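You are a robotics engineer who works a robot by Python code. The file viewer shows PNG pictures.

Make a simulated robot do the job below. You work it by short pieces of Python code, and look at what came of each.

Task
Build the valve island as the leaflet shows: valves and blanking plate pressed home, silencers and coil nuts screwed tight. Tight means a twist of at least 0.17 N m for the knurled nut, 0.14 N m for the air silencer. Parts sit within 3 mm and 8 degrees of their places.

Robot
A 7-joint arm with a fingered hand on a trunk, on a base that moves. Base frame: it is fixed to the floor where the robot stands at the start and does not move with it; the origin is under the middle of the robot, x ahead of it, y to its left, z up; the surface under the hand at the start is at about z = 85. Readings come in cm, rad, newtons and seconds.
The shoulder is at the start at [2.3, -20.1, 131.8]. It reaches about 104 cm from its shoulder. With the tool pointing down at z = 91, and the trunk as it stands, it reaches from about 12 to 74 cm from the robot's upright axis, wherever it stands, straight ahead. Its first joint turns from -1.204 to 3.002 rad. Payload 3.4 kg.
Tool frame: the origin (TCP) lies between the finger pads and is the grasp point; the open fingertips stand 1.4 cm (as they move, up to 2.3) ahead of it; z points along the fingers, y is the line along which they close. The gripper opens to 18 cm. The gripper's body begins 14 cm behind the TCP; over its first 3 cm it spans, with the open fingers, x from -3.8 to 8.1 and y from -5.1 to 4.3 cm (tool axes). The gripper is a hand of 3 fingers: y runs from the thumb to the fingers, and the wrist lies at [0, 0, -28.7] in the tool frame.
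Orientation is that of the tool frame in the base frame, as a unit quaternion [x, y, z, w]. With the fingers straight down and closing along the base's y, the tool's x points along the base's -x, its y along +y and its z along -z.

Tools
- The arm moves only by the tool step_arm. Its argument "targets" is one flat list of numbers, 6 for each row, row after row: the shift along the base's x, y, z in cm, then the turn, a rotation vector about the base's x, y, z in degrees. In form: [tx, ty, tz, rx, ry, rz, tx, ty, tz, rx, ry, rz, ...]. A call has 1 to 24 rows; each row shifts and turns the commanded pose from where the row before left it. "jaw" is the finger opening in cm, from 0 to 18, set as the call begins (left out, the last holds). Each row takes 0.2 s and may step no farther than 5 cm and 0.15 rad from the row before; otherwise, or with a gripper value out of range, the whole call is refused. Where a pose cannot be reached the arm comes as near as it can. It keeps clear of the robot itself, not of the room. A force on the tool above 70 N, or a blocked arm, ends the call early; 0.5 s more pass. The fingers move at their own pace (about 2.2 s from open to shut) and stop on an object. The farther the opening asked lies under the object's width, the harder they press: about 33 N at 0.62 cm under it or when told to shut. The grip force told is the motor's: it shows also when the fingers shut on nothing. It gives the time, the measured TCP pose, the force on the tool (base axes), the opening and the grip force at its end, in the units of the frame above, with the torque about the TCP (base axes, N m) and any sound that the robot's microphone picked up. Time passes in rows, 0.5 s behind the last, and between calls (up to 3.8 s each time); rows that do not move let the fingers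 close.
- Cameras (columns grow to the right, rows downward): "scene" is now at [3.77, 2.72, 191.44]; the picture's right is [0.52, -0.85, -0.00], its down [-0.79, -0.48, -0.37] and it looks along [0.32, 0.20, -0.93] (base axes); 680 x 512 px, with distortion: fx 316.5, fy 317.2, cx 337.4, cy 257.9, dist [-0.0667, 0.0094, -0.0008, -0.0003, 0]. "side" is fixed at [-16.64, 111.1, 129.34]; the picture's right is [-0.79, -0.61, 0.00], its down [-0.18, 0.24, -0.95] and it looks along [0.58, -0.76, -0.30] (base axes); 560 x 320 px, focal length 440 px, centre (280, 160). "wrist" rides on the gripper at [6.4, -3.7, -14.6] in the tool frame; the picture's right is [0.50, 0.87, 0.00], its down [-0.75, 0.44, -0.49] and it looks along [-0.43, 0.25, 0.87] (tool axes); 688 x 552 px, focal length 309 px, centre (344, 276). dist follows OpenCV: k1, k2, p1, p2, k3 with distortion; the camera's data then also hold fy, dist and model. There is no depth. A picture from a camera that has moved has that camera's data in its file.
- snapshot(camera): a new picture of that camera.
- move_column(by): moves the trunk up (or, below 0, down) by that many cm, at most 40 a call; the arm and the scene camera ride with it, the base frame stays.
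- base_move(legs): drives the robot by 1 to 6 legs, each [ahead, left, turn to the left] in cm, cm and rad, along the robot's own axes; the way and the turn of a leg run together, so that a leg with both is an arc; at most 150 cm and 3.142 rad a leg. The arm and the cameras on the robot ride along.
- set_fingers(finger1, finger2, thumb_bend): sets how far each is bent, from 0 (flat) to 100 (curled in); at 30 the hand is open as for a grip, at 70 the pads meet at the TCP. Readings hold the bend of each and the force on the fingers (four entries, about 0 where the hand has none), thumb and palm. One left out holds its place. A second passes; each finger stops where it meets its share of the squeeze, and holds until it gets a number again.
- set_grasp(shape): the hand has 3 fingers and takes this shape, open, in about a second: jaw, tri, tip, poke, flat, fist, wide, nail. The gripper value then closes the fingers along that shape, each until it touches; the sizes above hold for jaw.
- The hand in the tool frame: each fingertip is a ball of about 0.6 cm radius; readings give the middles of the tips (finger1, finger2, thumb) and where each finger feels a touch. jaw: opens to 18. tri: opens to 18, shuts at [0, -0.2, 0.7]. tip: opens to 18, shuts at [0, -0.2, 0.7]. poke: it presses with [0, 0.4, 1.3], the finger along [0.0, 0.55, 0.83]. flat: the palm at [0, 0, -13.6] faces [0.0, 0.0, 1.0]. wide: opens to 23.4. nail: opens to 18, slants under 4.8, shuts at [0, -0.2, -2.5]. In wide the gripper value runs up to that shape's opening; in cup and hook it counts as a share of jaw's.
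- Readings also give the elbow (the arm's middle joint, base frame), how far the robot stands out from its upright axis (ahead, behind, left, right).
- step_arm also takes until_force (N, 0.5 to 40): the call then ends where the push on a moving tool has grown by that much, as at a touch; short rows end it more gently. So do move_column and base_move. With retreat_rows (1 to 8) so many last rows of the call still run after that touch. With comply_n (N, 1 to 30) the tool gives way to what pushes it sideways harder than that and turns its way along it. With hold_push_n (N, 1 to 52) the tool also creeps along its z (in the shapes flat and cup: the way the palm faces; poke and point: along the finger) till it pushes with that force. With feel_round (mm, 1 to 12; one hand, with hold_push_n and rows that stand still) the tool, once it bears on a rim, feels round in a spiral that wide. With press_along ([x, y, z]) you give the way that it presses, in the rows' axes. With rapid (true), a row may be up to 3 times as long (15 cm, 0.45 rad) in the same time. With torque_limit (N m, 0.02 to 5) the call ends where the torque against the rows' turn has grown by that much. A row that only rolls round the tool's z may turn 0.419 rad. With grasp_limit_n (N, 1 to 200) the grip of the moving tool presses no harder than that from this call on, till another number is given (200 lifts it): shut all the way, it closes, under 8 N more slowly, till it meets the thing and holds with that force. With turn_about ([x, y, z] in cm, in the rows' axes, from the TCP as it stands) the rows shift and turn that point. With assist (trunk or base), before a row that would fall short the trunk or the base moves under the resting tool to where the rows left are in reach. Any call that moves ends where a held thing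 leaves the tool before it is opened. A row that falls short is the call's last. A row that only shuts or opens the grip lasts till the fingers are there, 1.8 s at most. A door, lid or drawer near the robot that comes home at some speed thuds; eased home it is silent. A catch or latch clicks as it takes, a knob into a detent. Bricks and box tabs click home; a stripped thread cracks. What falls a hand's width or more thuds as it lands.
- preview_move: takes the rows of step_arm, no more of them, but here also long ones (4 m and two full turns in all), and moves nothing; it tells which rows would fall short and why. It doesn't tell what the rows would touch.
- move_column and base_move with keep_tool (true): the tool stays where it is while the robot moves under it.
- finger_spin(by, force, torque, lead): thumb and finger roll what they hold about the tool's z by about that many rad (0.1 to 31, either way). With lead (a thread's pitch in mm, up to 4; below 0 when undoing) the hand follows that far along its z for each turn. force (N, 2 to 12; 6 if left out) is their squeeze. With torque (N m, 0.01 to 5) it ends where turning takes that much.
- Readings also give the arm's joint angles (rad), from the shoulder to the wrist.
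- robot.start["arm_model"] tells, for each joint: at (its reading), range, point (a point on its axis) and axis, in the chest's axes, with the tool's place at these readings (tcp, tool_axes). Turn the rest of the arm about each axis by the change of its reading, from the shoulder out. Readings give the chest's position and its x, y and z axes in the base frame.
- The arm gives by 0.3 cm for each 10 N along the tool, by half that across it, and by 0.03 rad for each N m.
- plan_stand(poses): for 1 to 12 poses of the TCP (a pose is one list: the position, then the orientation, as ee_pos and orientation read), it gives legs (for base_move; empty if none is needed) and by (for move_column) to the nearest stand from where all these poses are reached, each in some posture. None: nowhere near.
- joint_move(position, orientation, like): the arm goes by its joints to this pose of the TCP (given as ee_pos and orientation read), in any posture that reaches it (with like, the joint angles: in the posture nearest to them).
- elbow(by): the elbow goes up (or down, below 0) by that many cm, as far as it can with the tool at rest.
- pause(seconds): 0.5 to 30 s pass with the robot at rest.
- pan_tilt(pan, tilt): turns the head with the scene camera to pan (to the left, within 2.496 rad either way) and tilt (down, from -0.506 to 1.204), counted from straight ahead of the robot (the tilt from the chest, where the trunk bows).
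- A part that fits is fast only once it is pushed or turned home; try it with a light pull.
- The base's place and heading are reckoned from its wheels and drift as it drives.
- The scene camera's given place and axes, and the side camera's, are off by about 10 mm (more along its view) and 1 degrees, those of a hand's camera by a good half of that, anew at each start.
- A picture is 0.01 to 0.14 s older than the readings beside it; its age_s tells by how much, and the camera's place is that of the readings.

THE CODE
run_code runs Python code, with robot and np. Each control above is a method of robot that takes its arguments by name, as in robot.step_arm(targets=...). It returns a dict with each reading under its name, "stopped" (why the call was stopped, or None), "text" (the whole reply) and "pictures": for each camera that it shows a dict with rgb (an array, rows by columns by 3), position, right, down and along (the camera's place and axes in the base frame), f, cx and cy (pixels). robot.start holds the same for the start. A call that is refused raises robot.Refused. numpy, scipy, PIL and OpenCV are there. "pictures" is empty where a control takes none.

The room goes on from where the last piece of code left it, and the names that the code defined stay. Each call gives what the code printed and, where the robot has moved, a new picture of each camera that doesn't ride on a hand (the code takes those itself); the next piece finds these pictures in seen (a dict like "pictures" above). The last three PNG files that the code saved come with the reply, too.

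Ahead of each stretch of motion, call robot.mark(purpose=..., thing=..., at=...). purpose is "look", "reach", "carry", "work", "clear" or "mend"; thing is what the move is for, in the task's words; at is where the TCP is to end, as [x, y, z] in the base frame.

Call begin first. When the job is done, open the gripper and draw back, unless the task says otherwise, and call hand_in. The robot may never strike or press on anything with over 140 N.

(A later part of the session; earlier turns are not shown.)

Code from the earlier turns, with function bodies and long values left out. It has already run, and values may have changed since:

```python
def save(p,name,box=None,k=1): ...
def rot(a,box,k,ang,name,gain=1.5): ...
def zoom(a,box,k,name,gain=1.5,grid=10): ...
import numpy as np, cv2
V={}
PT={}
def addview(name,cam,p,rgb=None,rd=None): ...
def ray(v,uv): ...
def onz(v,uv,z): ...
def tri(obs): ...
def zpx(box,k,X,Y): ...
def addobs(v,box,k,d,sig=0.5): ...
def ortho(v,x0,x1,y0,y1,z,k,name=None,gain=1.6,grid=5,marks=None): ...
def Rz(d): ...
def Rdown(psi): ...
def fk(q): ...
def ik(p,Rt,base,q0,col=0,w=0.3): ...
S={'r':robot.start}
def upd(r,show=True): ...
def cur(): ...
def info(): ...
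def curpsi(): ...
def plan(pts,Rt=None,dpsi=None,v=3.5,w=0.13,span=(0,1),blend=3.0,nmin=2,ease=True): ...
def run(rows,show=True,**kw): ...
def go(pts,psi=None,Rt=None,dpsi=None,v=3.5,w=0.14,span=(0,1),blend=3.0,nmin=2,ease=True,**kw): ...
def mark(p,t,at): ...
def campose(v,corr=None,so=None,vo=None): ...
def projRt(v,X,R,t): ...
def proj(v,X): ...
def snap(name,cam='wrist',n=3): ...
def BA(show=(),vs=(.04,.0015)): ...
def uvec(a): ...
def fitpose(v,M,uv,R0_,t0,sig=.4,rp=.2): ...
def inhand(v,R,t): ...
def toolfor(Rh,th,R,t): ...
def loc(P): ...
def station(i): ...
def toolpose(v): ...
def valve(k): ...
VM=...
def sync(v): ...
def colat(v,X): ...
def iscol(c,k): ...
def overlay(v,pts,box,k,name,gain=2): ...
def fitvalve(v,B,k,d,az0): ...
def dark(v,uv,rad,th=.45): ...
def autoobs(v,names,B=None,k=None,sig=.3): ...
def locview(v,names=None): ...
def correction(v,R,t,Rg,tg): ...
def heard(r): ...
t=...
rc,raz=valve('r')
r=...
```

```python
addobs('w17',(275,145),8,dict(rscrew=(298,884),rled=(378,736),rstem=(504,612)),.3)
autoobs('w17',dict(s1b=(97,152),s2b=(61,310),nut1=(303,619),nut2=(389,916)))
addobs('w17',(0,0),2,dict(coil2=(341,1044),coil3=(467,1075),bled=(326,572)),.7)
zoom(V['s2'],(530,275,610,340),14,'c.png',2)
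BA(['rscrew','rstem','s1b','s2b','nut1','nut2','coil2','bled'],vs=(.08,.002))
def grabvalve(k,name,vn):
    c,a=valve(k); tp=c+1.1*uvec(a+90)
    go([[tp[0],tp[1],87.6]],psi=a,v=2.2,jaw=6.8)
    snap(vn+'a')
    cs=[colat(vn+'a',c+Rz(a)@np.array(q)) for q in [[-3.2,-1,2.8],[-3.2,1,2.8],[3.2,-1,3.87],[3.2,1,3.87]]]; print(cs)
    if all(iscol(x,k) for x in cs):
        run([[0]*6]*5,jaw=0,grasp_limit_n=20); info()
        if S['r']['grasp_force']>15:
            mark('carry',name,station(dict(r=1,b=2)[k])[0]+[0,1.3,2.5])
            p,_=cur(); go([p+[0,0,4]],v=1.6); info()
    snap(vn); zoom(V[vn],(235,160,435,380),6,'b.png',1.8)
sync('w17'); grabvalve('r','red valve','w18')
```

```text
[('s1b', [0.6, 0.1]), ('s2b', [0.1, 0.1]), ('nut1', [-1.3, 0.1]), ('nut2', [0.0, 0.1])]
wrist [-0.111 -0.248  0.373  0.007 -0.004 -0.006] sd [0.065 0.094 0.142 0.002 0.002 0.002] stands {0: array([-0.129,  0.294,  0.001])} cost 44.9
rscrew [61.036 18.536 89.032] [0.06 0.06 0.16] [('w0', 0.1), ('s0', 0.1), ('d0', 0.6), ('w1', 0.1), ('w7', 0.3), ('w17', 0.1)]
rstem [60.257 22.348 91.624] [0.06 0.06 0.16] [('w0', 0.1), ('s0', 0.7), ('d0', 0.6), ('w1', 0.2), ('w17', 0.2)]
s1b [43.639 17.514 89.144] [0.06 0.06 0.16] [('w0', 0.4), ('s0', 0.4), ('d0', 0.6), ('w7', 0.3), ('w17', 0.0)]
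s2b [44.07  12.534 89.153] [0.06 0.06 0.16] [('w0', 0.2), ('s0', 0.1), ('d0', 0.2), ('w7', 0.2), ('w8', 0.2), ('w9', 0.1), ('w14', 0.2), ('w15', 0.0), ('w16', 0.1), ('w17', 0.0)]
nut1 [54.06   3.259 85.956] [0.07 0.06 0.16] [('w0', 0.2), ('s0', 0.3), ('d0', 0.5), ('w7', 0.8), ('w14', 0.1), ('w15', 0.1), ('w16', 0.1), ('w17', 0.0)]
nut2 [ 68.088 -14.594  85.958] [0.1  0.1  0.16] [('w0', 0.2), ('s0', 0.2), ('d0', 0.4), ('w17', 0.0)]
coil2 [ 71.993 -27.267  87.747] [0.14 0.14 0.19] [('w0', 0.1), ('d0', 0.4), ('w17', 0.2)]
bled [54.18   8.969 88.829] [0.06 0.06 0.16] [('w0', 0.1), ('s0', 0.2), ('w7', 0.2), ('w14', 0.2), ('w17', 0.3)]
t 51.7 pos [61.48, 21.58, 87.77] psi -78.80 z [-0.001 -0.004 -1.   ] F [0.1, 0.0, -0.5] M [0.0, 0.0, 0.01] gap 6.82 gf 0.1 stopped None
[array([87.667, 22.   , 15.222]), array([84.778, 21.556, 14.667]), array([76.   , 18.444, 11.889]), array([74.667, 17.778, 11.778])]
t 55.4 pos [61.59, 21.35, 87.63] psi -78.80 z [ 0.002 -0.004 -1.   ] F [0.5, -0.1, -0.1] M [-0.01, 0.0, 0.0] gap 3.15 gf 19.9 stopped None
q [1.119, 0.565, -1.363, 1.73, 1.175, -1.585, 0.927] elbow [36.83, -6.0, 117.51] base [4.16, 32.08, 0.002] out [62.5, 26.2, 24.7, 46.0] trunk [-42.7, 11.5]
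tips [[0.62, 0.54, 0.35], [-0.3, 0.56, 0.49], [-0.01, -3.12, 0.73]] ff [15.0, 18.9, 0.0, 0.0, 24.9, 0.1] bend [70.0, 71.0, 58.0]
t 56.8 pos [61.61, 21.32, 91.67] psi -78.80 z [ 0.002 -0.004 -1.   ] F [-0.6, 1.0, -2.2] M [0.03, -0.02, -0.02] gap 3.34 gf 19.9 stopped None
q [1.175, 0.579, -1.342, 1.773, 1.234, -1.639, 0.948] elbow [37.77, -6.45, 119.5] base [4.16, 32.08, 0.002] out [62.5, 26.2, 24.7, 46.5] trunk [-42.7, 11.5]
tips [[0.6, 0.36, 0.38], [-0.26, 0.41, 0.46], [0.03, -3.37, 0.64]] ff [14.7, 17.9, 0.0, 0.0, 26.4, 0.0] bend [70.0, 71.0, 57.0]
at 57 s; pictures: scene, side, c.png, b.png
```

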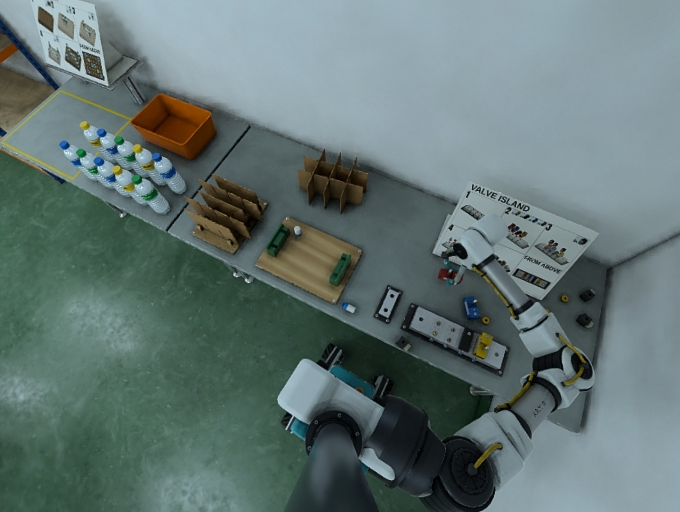

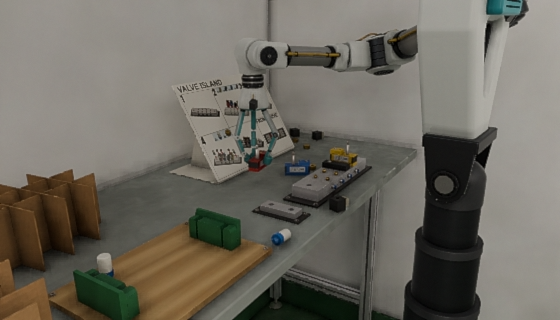

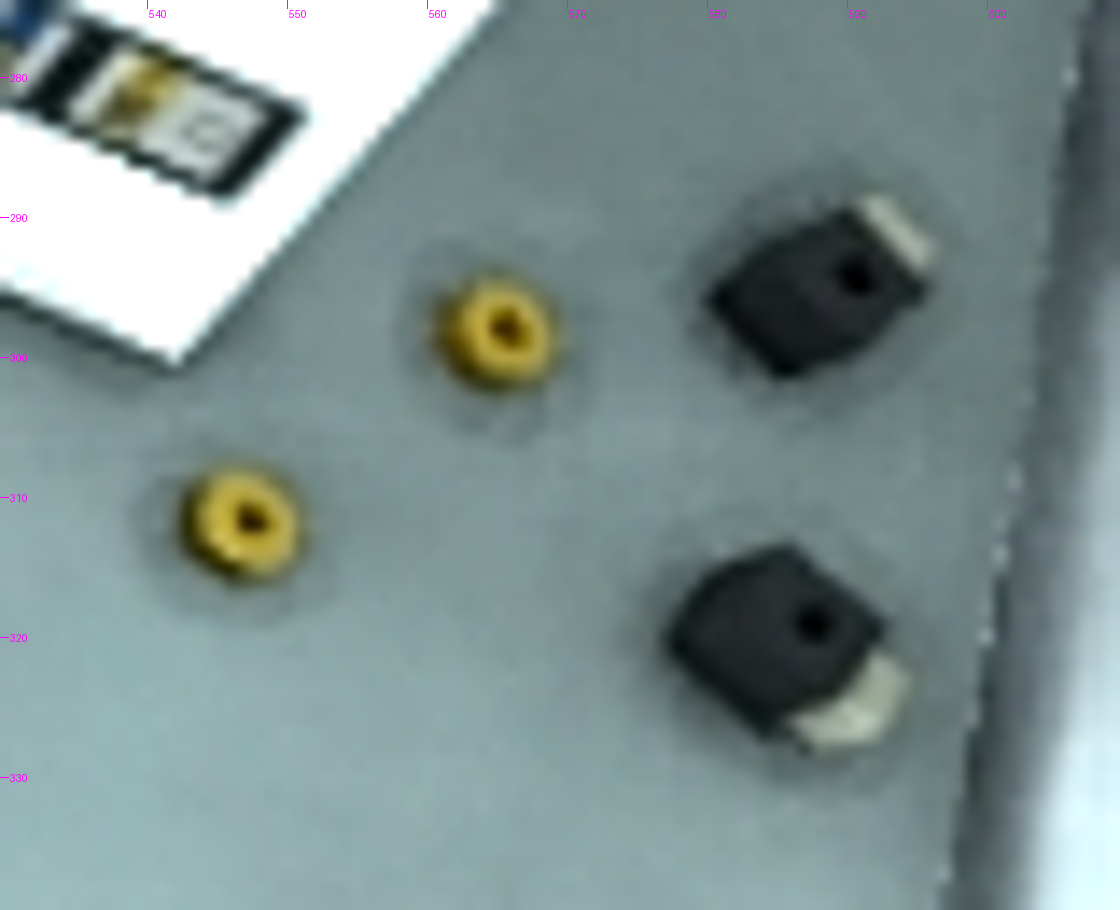

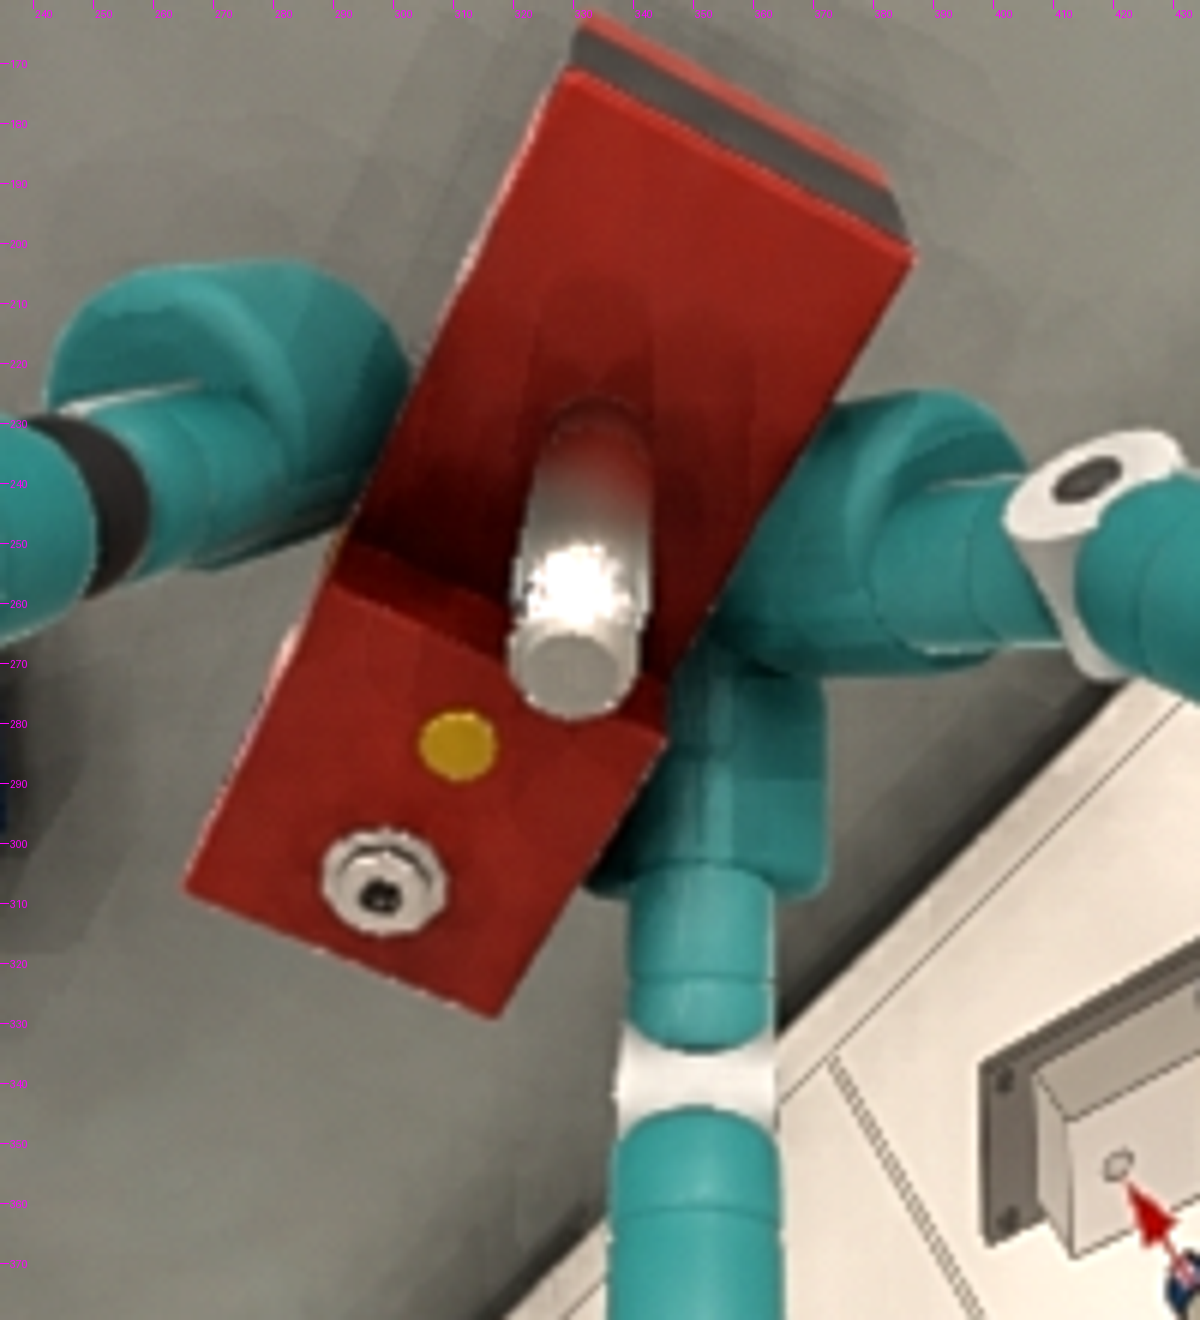

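```python
addobs('s2',(530,275),14,dict(nut2=(251,520),nut3=(506,327),coil3=(856,275),coil2=(813,622)))
R,t,Rh,th=fitvalve('w18',(235,160),6,dict(screw=(380,896),led=(458,746),stem=(569,669),f1=(567,63),f2=(920,254),b1=(180,888),b2=(499,1022),g2=(885,172)),-79)
sync('w18')
c,az=station(1)
p,Rt=toolfor(Rh,th,Rz(az),c+[0,0,1.8]); print(p)
p0,_=cur(); dpsi=np.degrees(np.arctan2(-Rt[1,0],-Rt[0,0]))-curpsi()
rows=plan([[p0[0]-3,p0[1],95.5],[p[0]+2,p[1],95.5],p],Rt,dpsi,blend=3,w=.145)
tx=robot.preview_move(targets=[float(x) for x in rows.ravel()])['text']; print(len(rows),tx)
if 'every row' in tx:
    r=run(np.vstack([rows,np.zeros(6)])); info()
    snap('w19'); save(V['w19'],'a.png',k=2); zoom(V['w19'],(215,140,455,380),6,'b.png',1.8)
```

```text
res [ 0.3 -0.6  0.2 -0.8 -0.   0.1 -0.   0.4 -0.1 -0.  -0.3  0.7 -0.3  0.3  0.2 -0.1] sd [0.02 0.02 0.03] [0.2 0.2 0.1]
world t [60.173 21.142 89.026] ypr [-75.952  -0.362   1.017]
in hand t [ 0.072 -1.446  2.708] ypr [ 2.921 -0.305  0.781]
[42.464 18.887 92.831]
12 every row is in reach
fingertips at the last pose, as now bent (base frame): [[41.8, 19.3, 92.4], [42.7, 19.3, 92.3], [42.6, 15.6, 92.2]]
t 60.2 pos [42.59, 18.99, 92.75] psi 2.17 z [-0.008 -0.01  -1.   ] F [0.5, 0.6, -1.1] M [0.01, -0.01, -0.01] gap 3.28 gf 19.9 stopped None
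q [1.143, 0.869, -1.459, 2.416, 1.218, -1.642, -0.087] elbow [30.86, -15.14, 120.89] base [4.15, 32.08, 0.002] out [44.3, 26.2, 24.6, 55.1] trunk [-42.7, 11.5]
tips [[0.73, 0.24, 0.51], [-0.13, 0.4, 0.48], [0.03, -3.37, 0.64]] ff [14.6, 17.1, 0.0, 0.1, 26.4, 0.0] bend [70.0, 71.0, 57.0]
at 60 s; pictures: scene, side, a.png, b.png
```

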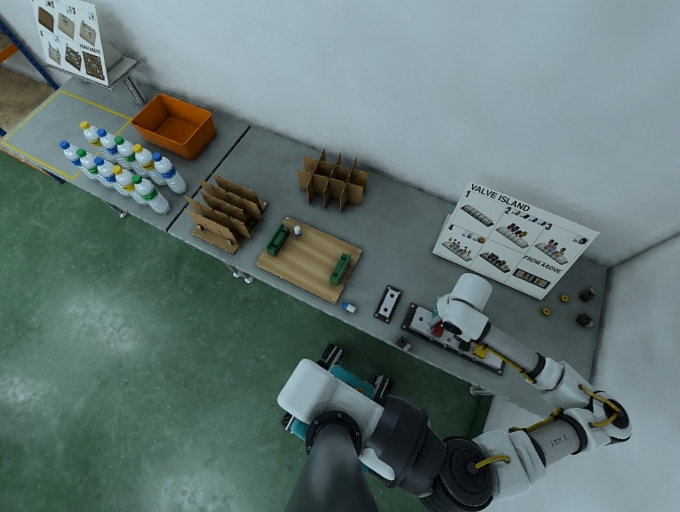

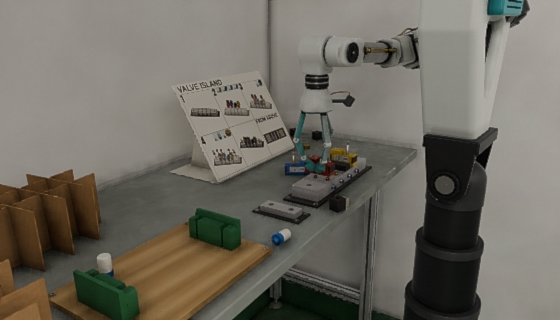

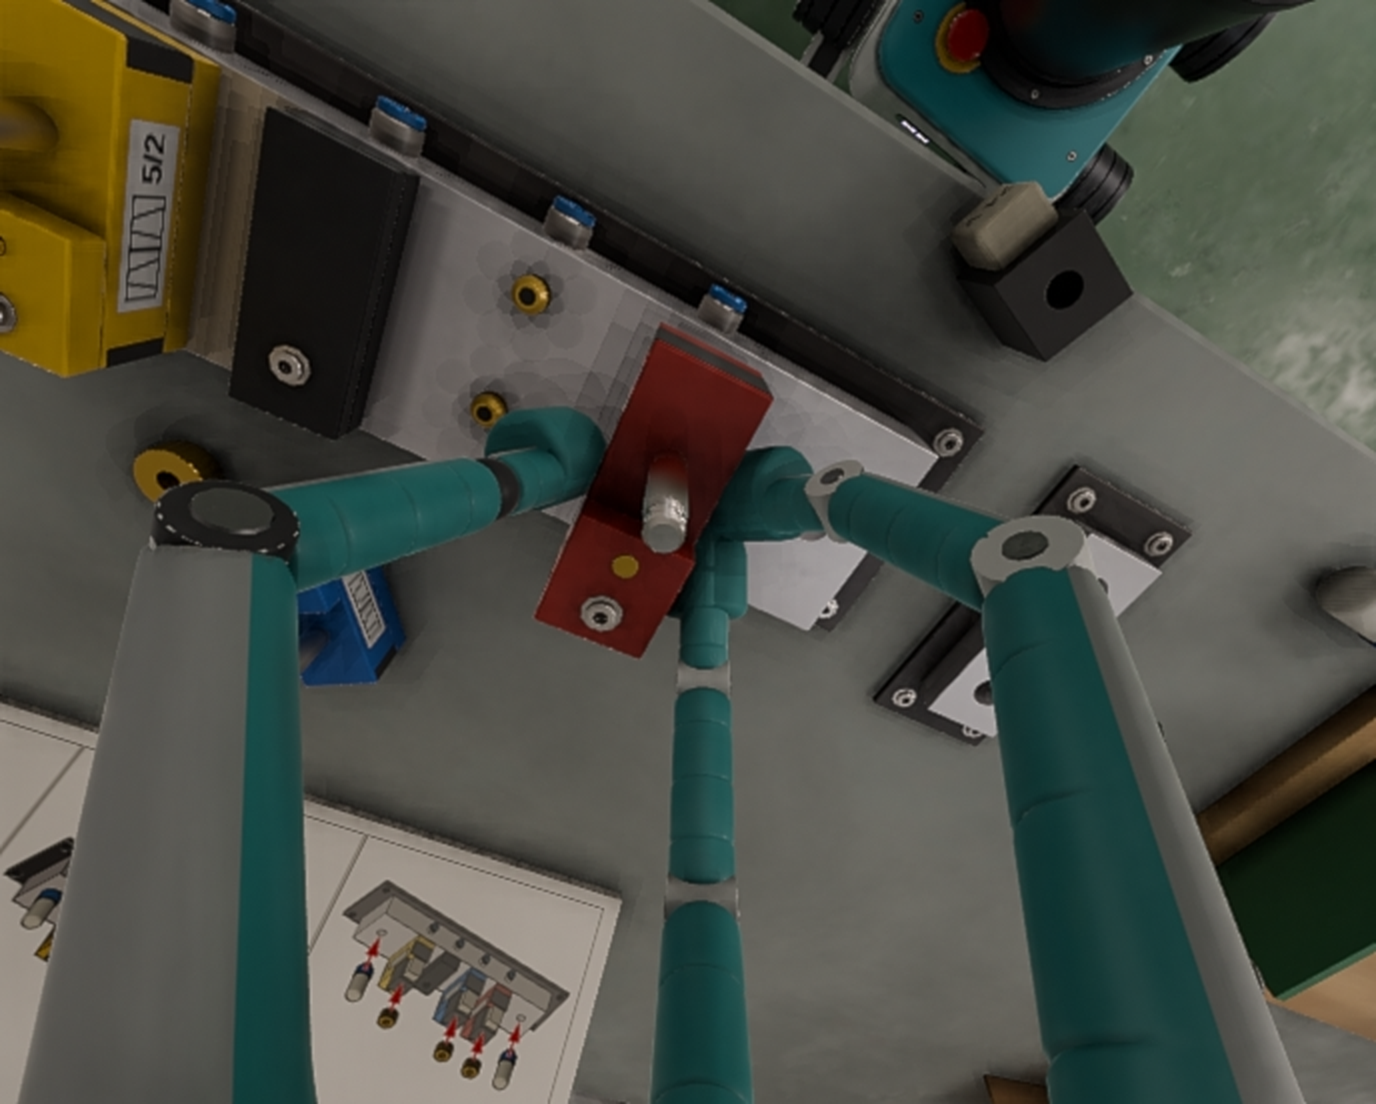

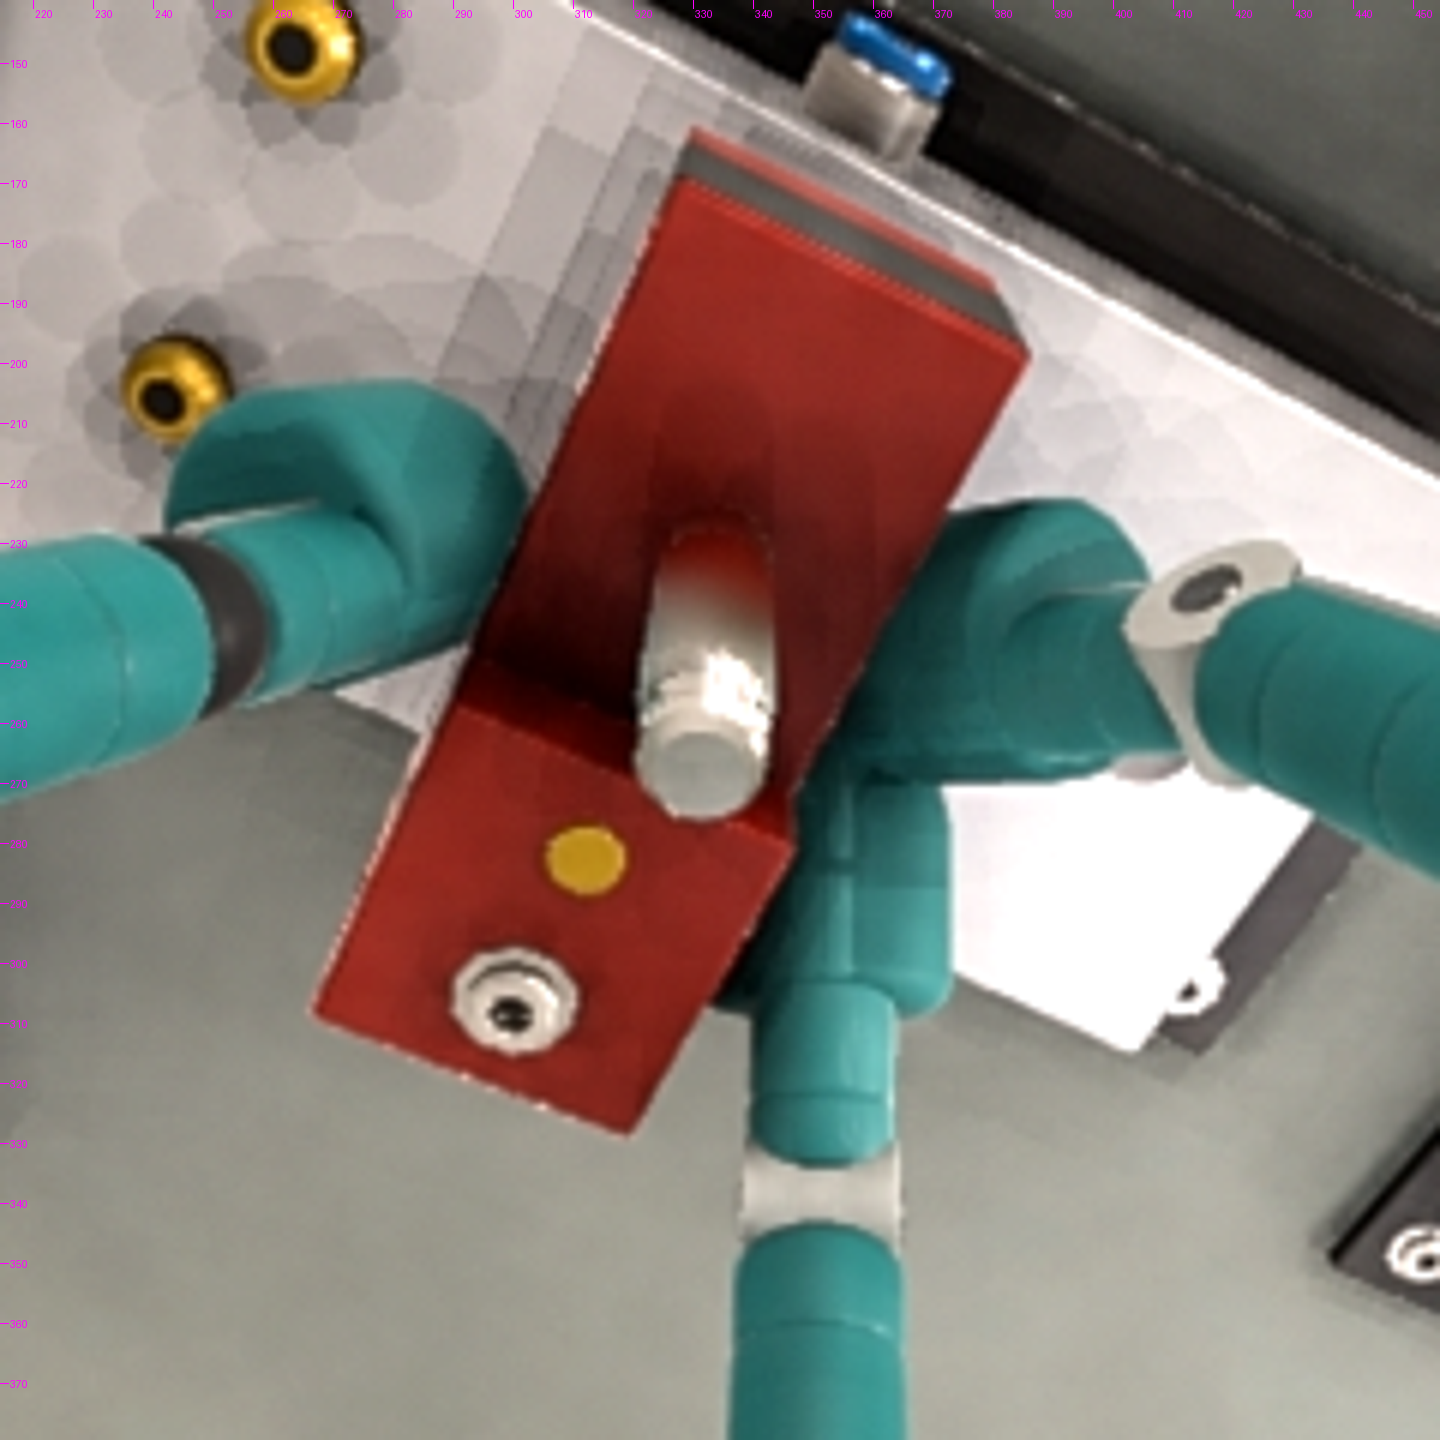

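```python
autoobs('w19',dict(s2f=(527,295),s2b=(484,413),FL=(950,444),coil1=(1064,290),hs4=(1162,545),hs1=(904,699)))
addobs('w19',(215,140),6,dict(BL=(1188,991)),.3)
locview('w19')
R,t,Rh,th=fitvalve('w19',(215,140),6,dict(screw=(511,1014),led=(586,860),stem=(701,768),f1=(677,170),f2=(1034,357),b1=(308,1014),b2=(631,1139),g1=(693,125),g2=(992,278)),5)
c,az=station(1); print(loc(t),az); dp,dr=correction('w19',R,t,Rz(az),c+[0,0,1.05]); print(dp,dr)
if np.linalg.norm(dp[:2])<.5 and np.abs(dr).max()<4:
    mark('work','red valve',cur()[0]+dp-[0,0,1.0])
    r=run([np.r_[dp,dr]]+[[0,0,-0.15,0,0,0]]*15,until_force=24); print(heard(r)); info()
    snap('w20'); zoom(V['w20'],(215,140,455,380),6,'b.png',1.8)
```

```text
[('s2f', [0.1, 0.8]), ('s2b', [0.2, 0.5]), ('FL', [0.2, 0.4]), ('coil1', [0.5, -0.1]), ('hs4', [-0.1, 0.9]), ('hs1', [1.0, 0.9])]
view off [-0.014 -0.017 -0.009 -0.001 -0.     0.002] [('s2f', 0.2), ('s2b', 0.3), ('FL', 0.3), ('coil1', 0.3), ('hs4', 0.2), ('hs1', 0.4), ('BL', 1.2)]
res [ 0.1 -0.6  0.  -0.8  0.   0.2  0.1  0.7 -0.1 -0.5 -0.2  0.5 -0.1  0.4 -0.2 -0.2  0.4  0.2] sd [0.01 0.01 0.03] [0.2 0.2 0.1]
world t [42.498 17.426 90.017] ypr [ 6.289 -1.19  -0.333]
in hand t [ 0.066 -1.495  2.721] ypr [ 4.11  -1.575  0.018]
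[0.069 0.018 1.674] 4.915054006339986
[ 0.026 -0.036 -0.619] [ 0.215  1.217 -1.371]
t 63.9 pos [42.55, 18.88, 90.82] psi 1.02 z [-0.02  -0.014 -1.   ] F [0.2, -1.9, 19.0] M [-0.33, 0.01, -0.03] gap 3.34 gf 19.5 stopped None
['heard: snap']
q [1.11, 0.857, -1.48, 2.374, 1.185, -1.625, -0.094] elbow [30.7, -14.96, 119.99] base [4.15, 32.08, 0.002] out [44.4, 26.2, 24.6, 54.7] trunk [-42.7, 11.5]
tips [[0.64, 0.45, 0.41], [-0.14, 0.47, 0.37], [-0.03, -3.23, 0.63]] ff [0.0, 0.0, 0.0, 0.1, 23.2, 0.0] bend [70.0, 71.0, 57.0]
at 64 s; pictures: scene, side, b.png
```

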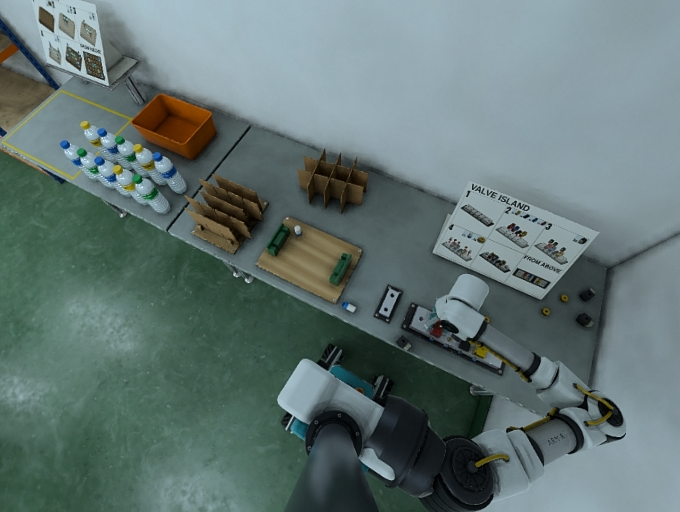

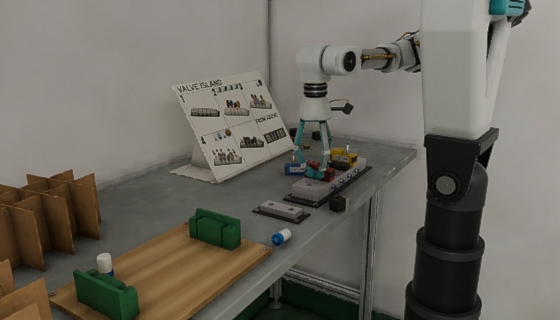

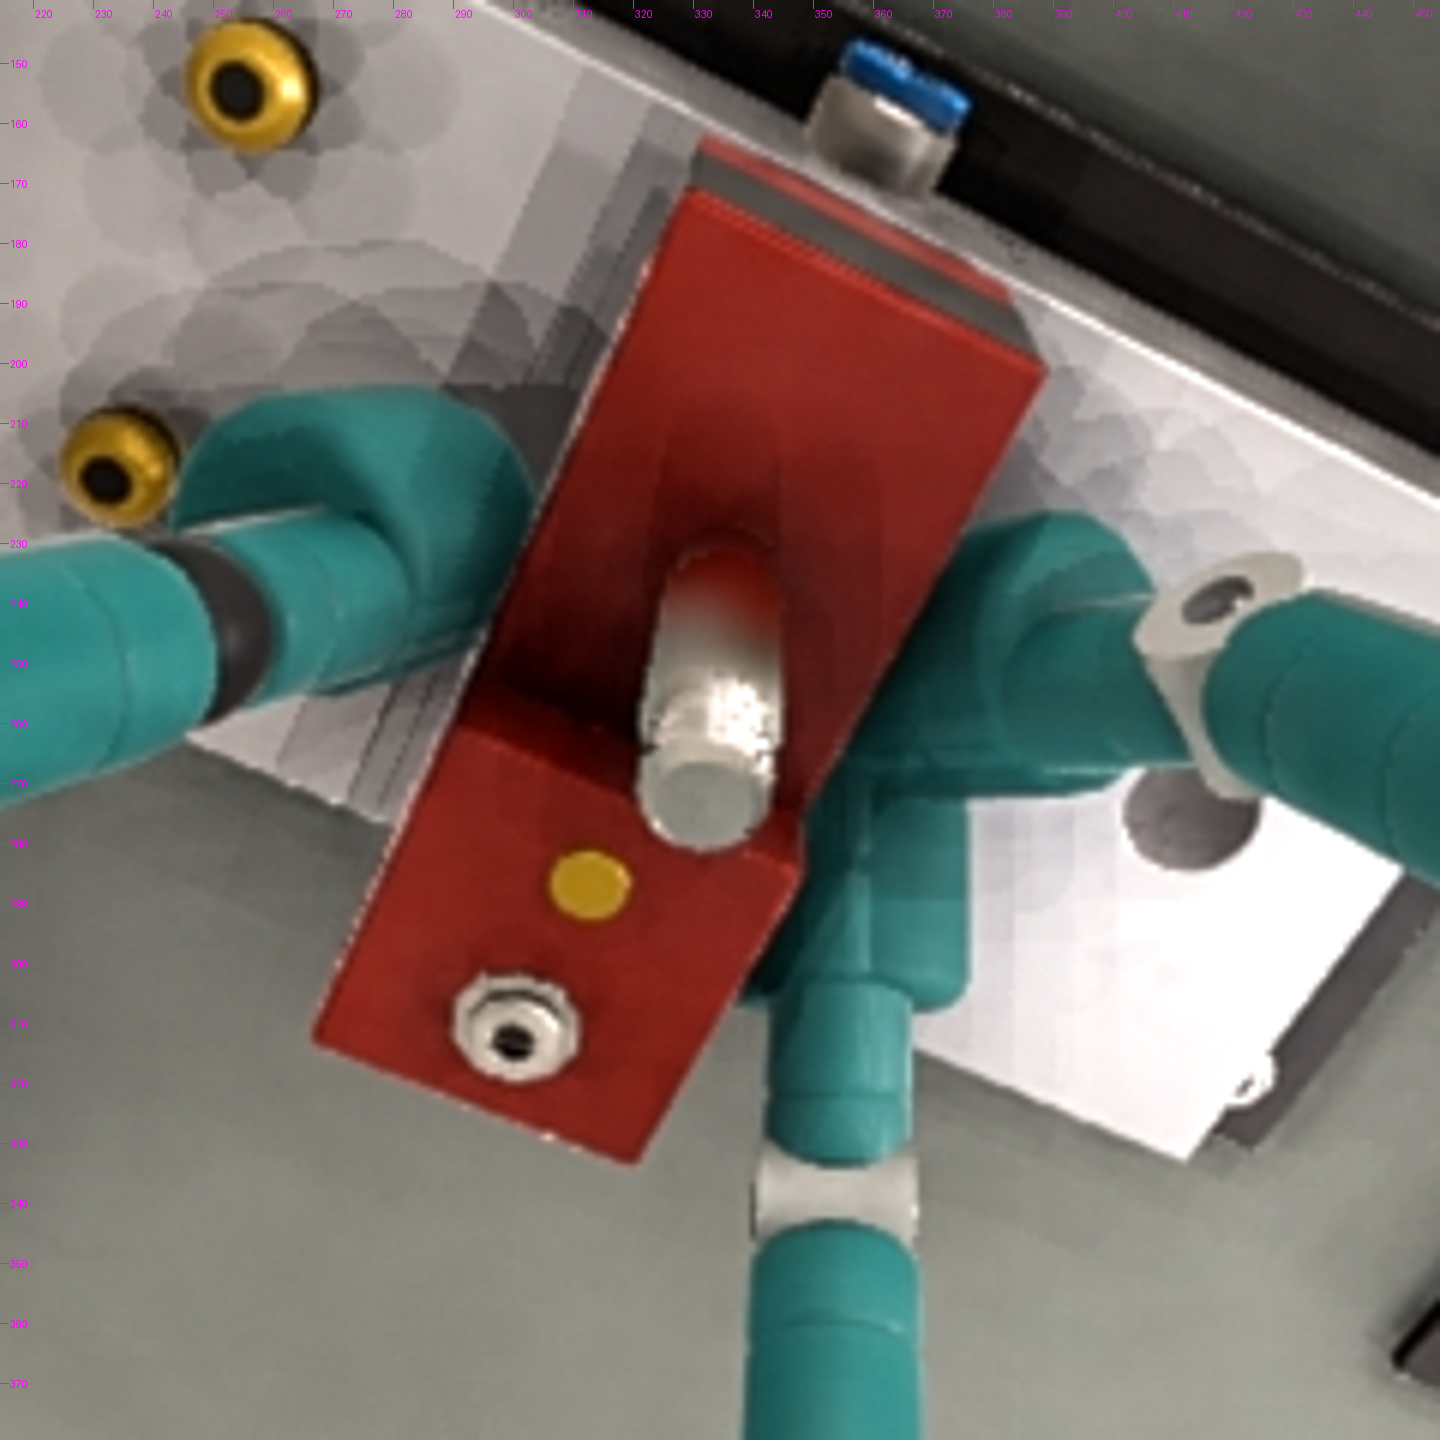

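```python
autoobs('w20',dict(s2f=None,s2b=None,FL=None,coil1=None,hs4=None,hs1=None)); locview('w20')
R,t,Rh,th=fitvalve('w20',(215,140),6,dict(screw=(512,1042),led=(590,885),stem=(701,799),f1=(687,184),f2=(1051,373),b1=(309,1040),b2=(638,1167),g1=(702,134),g2=(1006,290)),5)
print(loc(t))
bc,baz=valve('b'); print(bc,baz)
if abs(loc(t)[2])<.15:
    tp=bc+1.1*uvec(baz+90); p,_=cur()
    mark('clear','red valve',p+[0,0,6])
    run([[0,-.15,.4,0,0,0],[0,-.15,.5,0,0,0]],jaw=6.4)
    mark('reach','blue valve',[tp[0],tp[1],87.6]); p,_=cur()
    rows=plan([[p[0],p[1],99],[tp[0],tp[1],99],[tp[0],tp[1],95]],Rdown(baz),baz-curpsi(),span=(.1,1),blend=4,w=.148); print(len(rows))
    r=run(rows,jaw=7); info()
    snap('w21'); save(V['w21'],'a.png',k=2); zoom(V['w21'],(275,145,395,285),8,'b.png',2)
```

```text
[('s2f', [-0.3, 1.3]), ('s2b', [-0.2, 1.0]), ('FL', [-0.6, 0.9]), ('coil1', [-0.2, 1.5]), ('hs4', [-0.6, 0.7]), ('hs1', [0.2, 0.8])]
view off [-0.039 -0.028 -0.021  0.     0.001  0.   ] [('s2f', 0.1), ('s2b', 0.2), ('FL', 0.3), ('coil1', 0.3), ('hs4', 0.2), ('hs1', 0.5)]
res [ 0.4 -0.7  0.1 -0.7  0.3  0.2 -0.4  0.5 -0.4 -0.4 -0.4  0.4 -0.3  0.5 -0.  -0.1  0.7  0.2] sd [0.01 0.01 0.03] [0.2 0.2 0.1]
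world t [42.46  17.426 88.361] ypr [ 5.38   0.037 -0.042]
in hand t [ 0.1   -1.385  2.366] ypr [ 4.252 -1.263  0.656]
[0.031 0.022 0.018]
[55.164  9.688 84.92 ] -144.0976617007675
t 64.9 pos [42.54, 18.58, 90.84] psi 1.14 z [-0.026 -0.01  -1.   ] F [0.0, 0.2, 0.0] M [0.01, -0.02, -0.03] gap 5.77 gf 0.0 stopped None
21
t 69.7 pos [55.75, 8.7, 94.96] psi -144.47 z [-0.005  0.003 -1.   ] F [0.5, 0.5, -0.4] M [0.03, -0.02, -0.01] gap 7.08 gf 0.0 stopped None
q [1.134, 0.923, -1.25, 2.037, 1.318, -1.653, 2.011] elbow [29.78, -16.81, 122.03] base [4.16, 32.08, 0.002] out [60.0, 26.2, 24.6, 57.3] trunk [-42.7, 11.5]
tips [[3.61, 2.06, 0.71], [-3.58, 2.1, 0.73], [0.04, -4.08, 0.64]] ff [0.0, 0.0, 0.0, 0.1, 0.0, 0.0] bend [54.0, 54.0, 54.0]
at 70 s; pictures: scene, side, a.png, b.png
```

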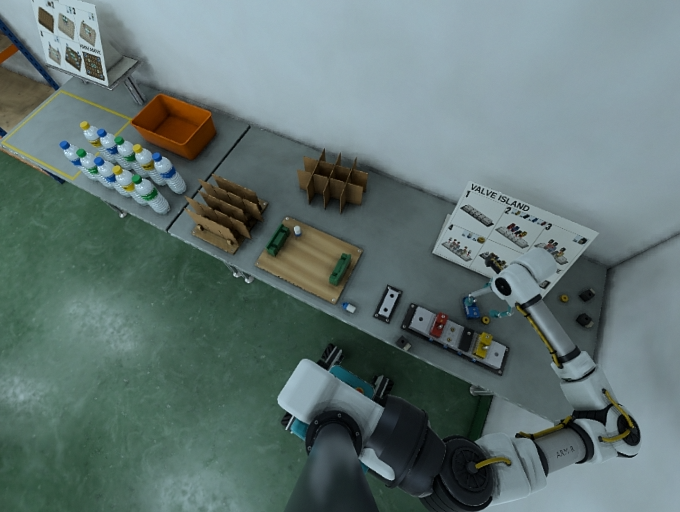

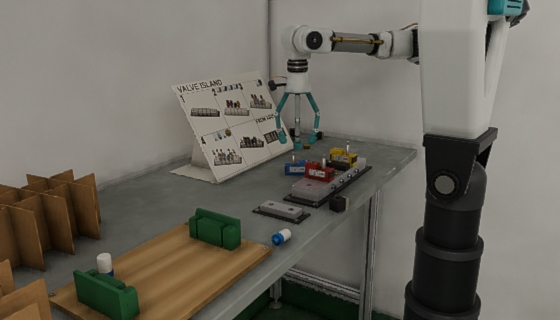

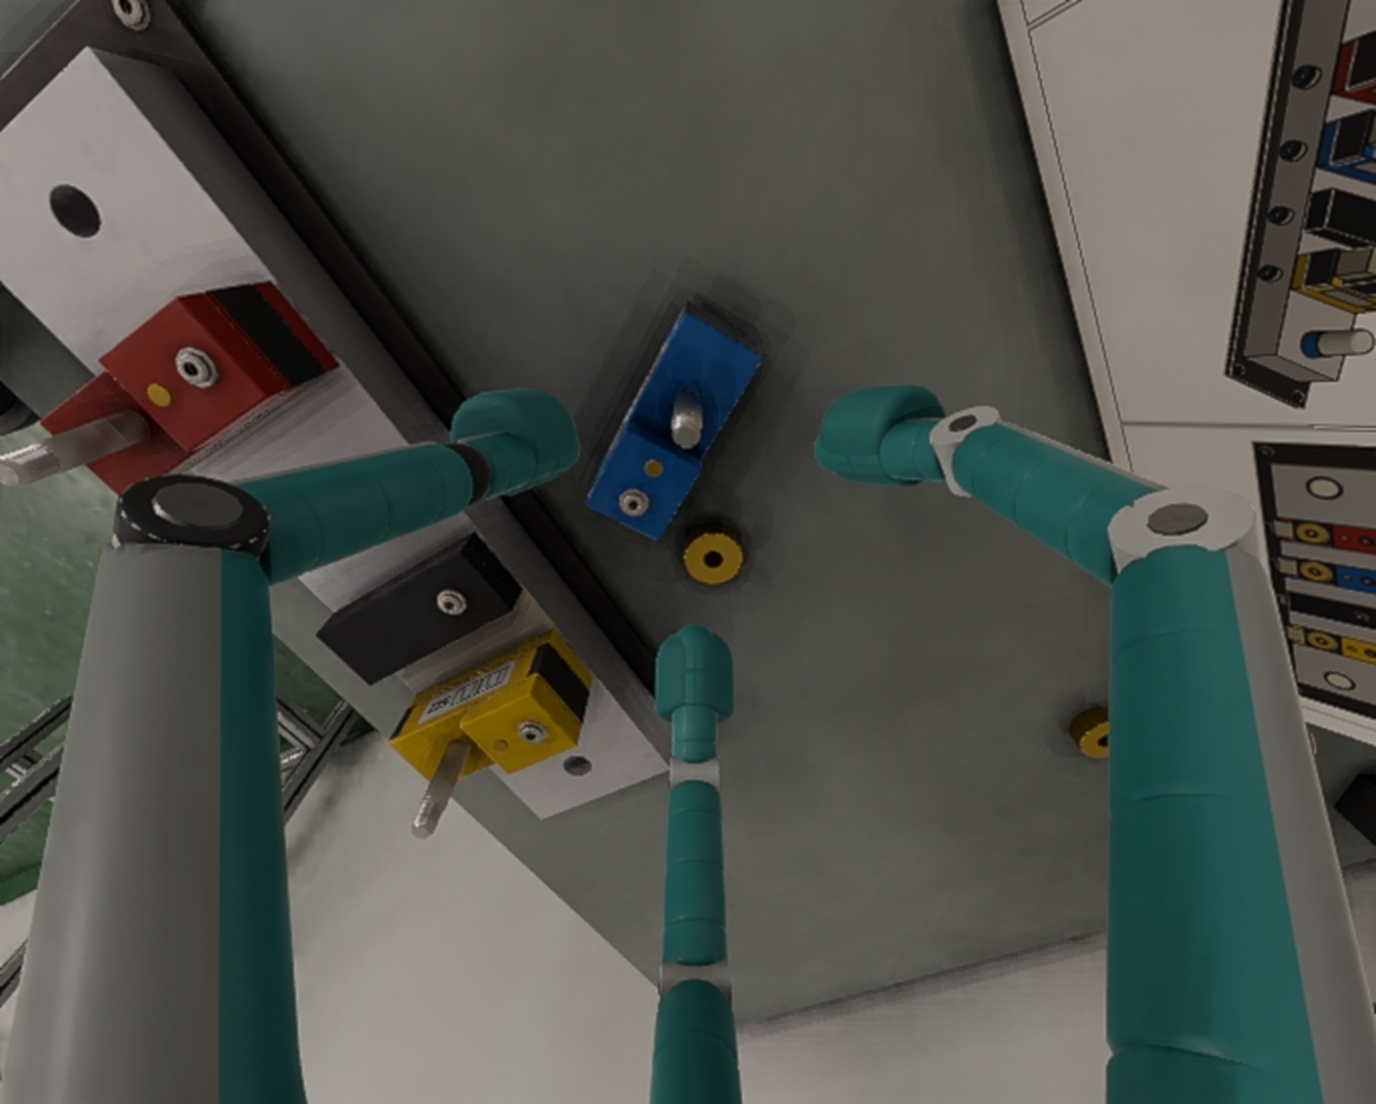

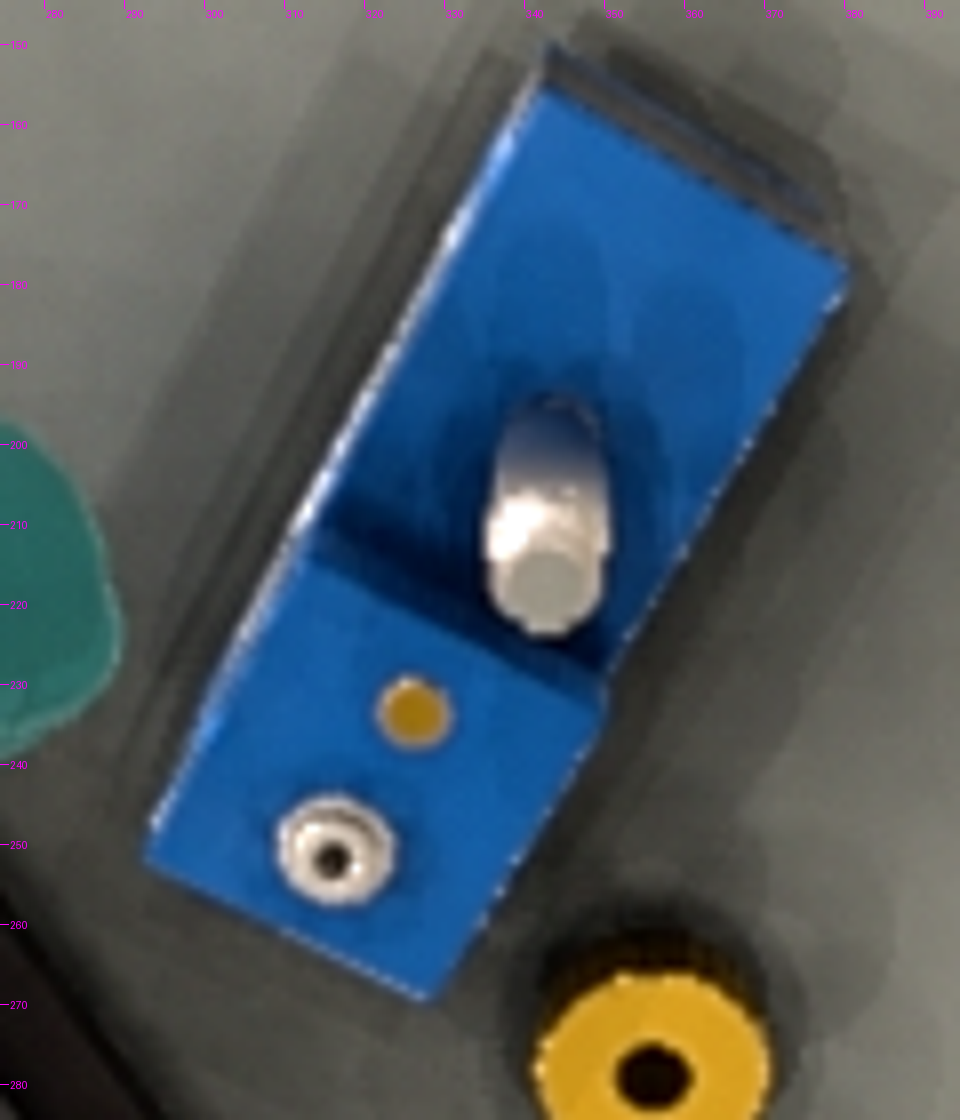

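```python
addobs('w21',(275,145),8,dict(bscrew=(330,861),bled=(414,712),bstem=(544,586),nut1=(654,1076)),.3)
def placed(i,q): c_,a_=station(i); return c_+Rz(a_)@np.array(q,float)
PT['Rs']=placed(1,VM['screw']); PT['Ys']=placed(4,VM['screw']); PT['Ks']=placed(3,[2.04,0,1.685])
autoobs('w21',dict(hL=(75,210),hR=(577,766),Rs=(189,371),Ys=(528,736),Ks=(447,605)))
addobs('w16',(215,140),6,dict(Ys=(441,1061),Ks=(972,1110)),.3); addobs('w15',(215,140),6,dict(Ks=(952,1078)),.3); addobs('w14',(235,160),6,dict(Ks=(831,901)),.3)
addobs('w20',(215,140),6,dict(Rs=(512,1042)),.3); autoobs('w19',dict(Ks=(286,367))); autoobs('w20',dict(Ks=None)); autoobs('w17',dict(Ks=(28,460)))
BA(['bscrew','bstem','nut1','hL','hR','Rs','Ys','Ks','coil1','coil2','coil3','nut2','nut3'],vs=(.08,.002))
print(placed(1,VM['screw']),placed(4,VM['screw']),placed(3,[2.04,0,1.685]))
sync('w21'); grabvalve('b','blue valve','w22')
```

```text
[('hL', [0.1, 0.6]), ('hR', [0.2, -0.2]), ('Rs', [0.8, -0.8]), ('Ys', [1.3, 0.3]), ('Ks', [1.1, 0.3])]
[('Ks', [-0.5, 0.2])]
[('Ks', [-1.1, 1.3])]
[('Ks', [0.4, 1.0])]
wrist [-0.106 -0.223  0.415  0.008 -0.005 -0.006] sd [0.045 0.086 0.137 0.001 0.001 0.001] stands {0: array([-0.121,  0.312,  0.002])} cost 57.7
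bscrew [52.999  8.106 89.027] [0.04 0.04 0.15] [('w0', 0.2), ('s0', 0.1), ('d0', 0.1), ('w7', 0.2), ('w14', 0.1), ('w15', 0.1), ('w16', 0.2), ('w21', 0.0)]
bstem [56.176 10.407 91.615] [0.04 0.04 0.15] [('w0', 0.3), ('s0', 0.4), ('d0', 0.6), ('w7', 0.7), ('w21', 0.1)]
nut1 [54.124  3.281 85.937] [0.05 0.05 0.16] [('w0', 0.2), ('s0', 0.3), ('d0', 0.5), ('w7', 0.8), ('w14', 0.0), ('w15', 0.1), ('w16', 0.0), ('w17', 0.0), ('w21', 0.1)]
hL [41.99  23.119 88.305] [0.05 0.05 0.16] [('w0', 0.2), ('s0', 0.3), ('d0', 0.7), ('w21', 0.1)]
hR [44.238 -3.219 88.3  ] [0.05 0.05 0.16] [('w0', 0.3), ('s0', 0.3), ('d0', 0.6), ('w7', 0.0), ('w14', 0.1), ('w15', 0.1), ('w16', 0.2), ('w21', 0.2)]
Rs [45.17 17.69 92.6 ] [0.04 0.04 0.16] [('w21', 0.1), ('w20', 0.1)]
Ys [46.454  2.687 92.615] [0.05 0.05 0.16] [('w21', 0.0), ('w16', 0.0)]
Ks [45.349  7.661 90.17 ] [0.04 0.04 0.15] [('w21', 0.3), ('w16', 0.4), ('w15', 0.2), ('w14', 0.0), ('w19', 0.2), ('w20', 0.3), ('w17', 0.1)]
coil1 [32.439 24.919 87.743] [0.04 0.06 0.16] [('s0', 0.3), ('d0', 0.7), ('w7', 0.0), ('w14', 0.4), ('w19', 0.1), ('w20', 0.1)]
coil2 [ 72.094 -27.247  87.724] [0.12 0.13 0.19] [('w0', 0.0), ('d0', 0.4), ('w17', 0.2), ('s2', 0.2)]
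coil3 [ 81.617 -26.209  87.354] [0.21 0.31 0.23] [('w17', 0.5), ('s2', 0.6)]
nut2 [ 68.167 -14.566  85.938] [0.08 0.09 0.16] [('w0', 0.1), ('s0', 0.2), ('d0', 0.4), ('w17', 0.0), ('s2', 0.3)]
nut3 [ 76.554 -19.15   85.937] [0.12 0.1  0.16] [('w0', 0.1), ('s0', 0.3), ('s2', 0.2)]
[45.177 17.65  92.43 ] [46.472  2.706 92.43 ] [45.373  7.629 89.99 ]
t 71.3 pos [56.02, 8.92, 87.68] psi -144.00 z [ 0.004 -0.001 -1.   ] F [0.1, 0.0, 0.3] M [0.03, 0.04, 0.03] gap 6.78 gf 0.0 stopped None
[array([12.556, 49.222, 85.889]), array([13.889, 48.778, 84.333]), array([17.333, 46.111, 78.111]), array([11.667, 41.556, 72.222])]
t 74.1 pos [55.94, 8.76, 87.76] psi -144.00 z [ 0.004 -0.001 -1.   ] F [-0.5, -0.2, -0.5] M [-0.05, -0.04, -0.01] gap 3.3 gf 20.5 stopped None
q [1.044, 0.901, -1.326, 1.972, 1.19, -1.529, 1.979] elbow [29.21, -16.08, 119.55] base [4.16, 32.08, 0.002] out [58.5, 26.2, 24.6, 56.5] trunk [-42.7, 11.5]
tips [[0.33, 0.75, 0.45], [-0.58, 0.74, 0.37], [-0.05, -3.02, 0.53]] ff [17.0, 15.0, 0.1, 0.0, 23.6, 0.0] bend [70.0, 70.0, 59.0]
t 75.4 pos [55.85, 8.73, 91.62] psi -144.00 z [ 0.006 -0.    -1.   ] F [0.3, 0.2, -1.9] M [-0.01, -0.03, 0.01] gap 3.43 gf 19.9 stopped None
q [1.089, 0.918, -1.285, 2.016, 1.251, -1.595, 1.991] elbow [29.45, -16.82, 120.53] base [4.16, 32.08, 0.002] out [58.4, 26.2, 24.6, 57.1] trunk [-42.7, 11.5]
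tips [[0.26, 0.6, 0.33], [-0.61, 0.49, 0.37], [-0.05, -3.2, 0.58]] ff [16.6, 14.1, 0.1, 0.1, 25.5, 0.1] bend [71.0, 70.0, 58.0]
at 75 s; pictures: scene, side, b.png
```

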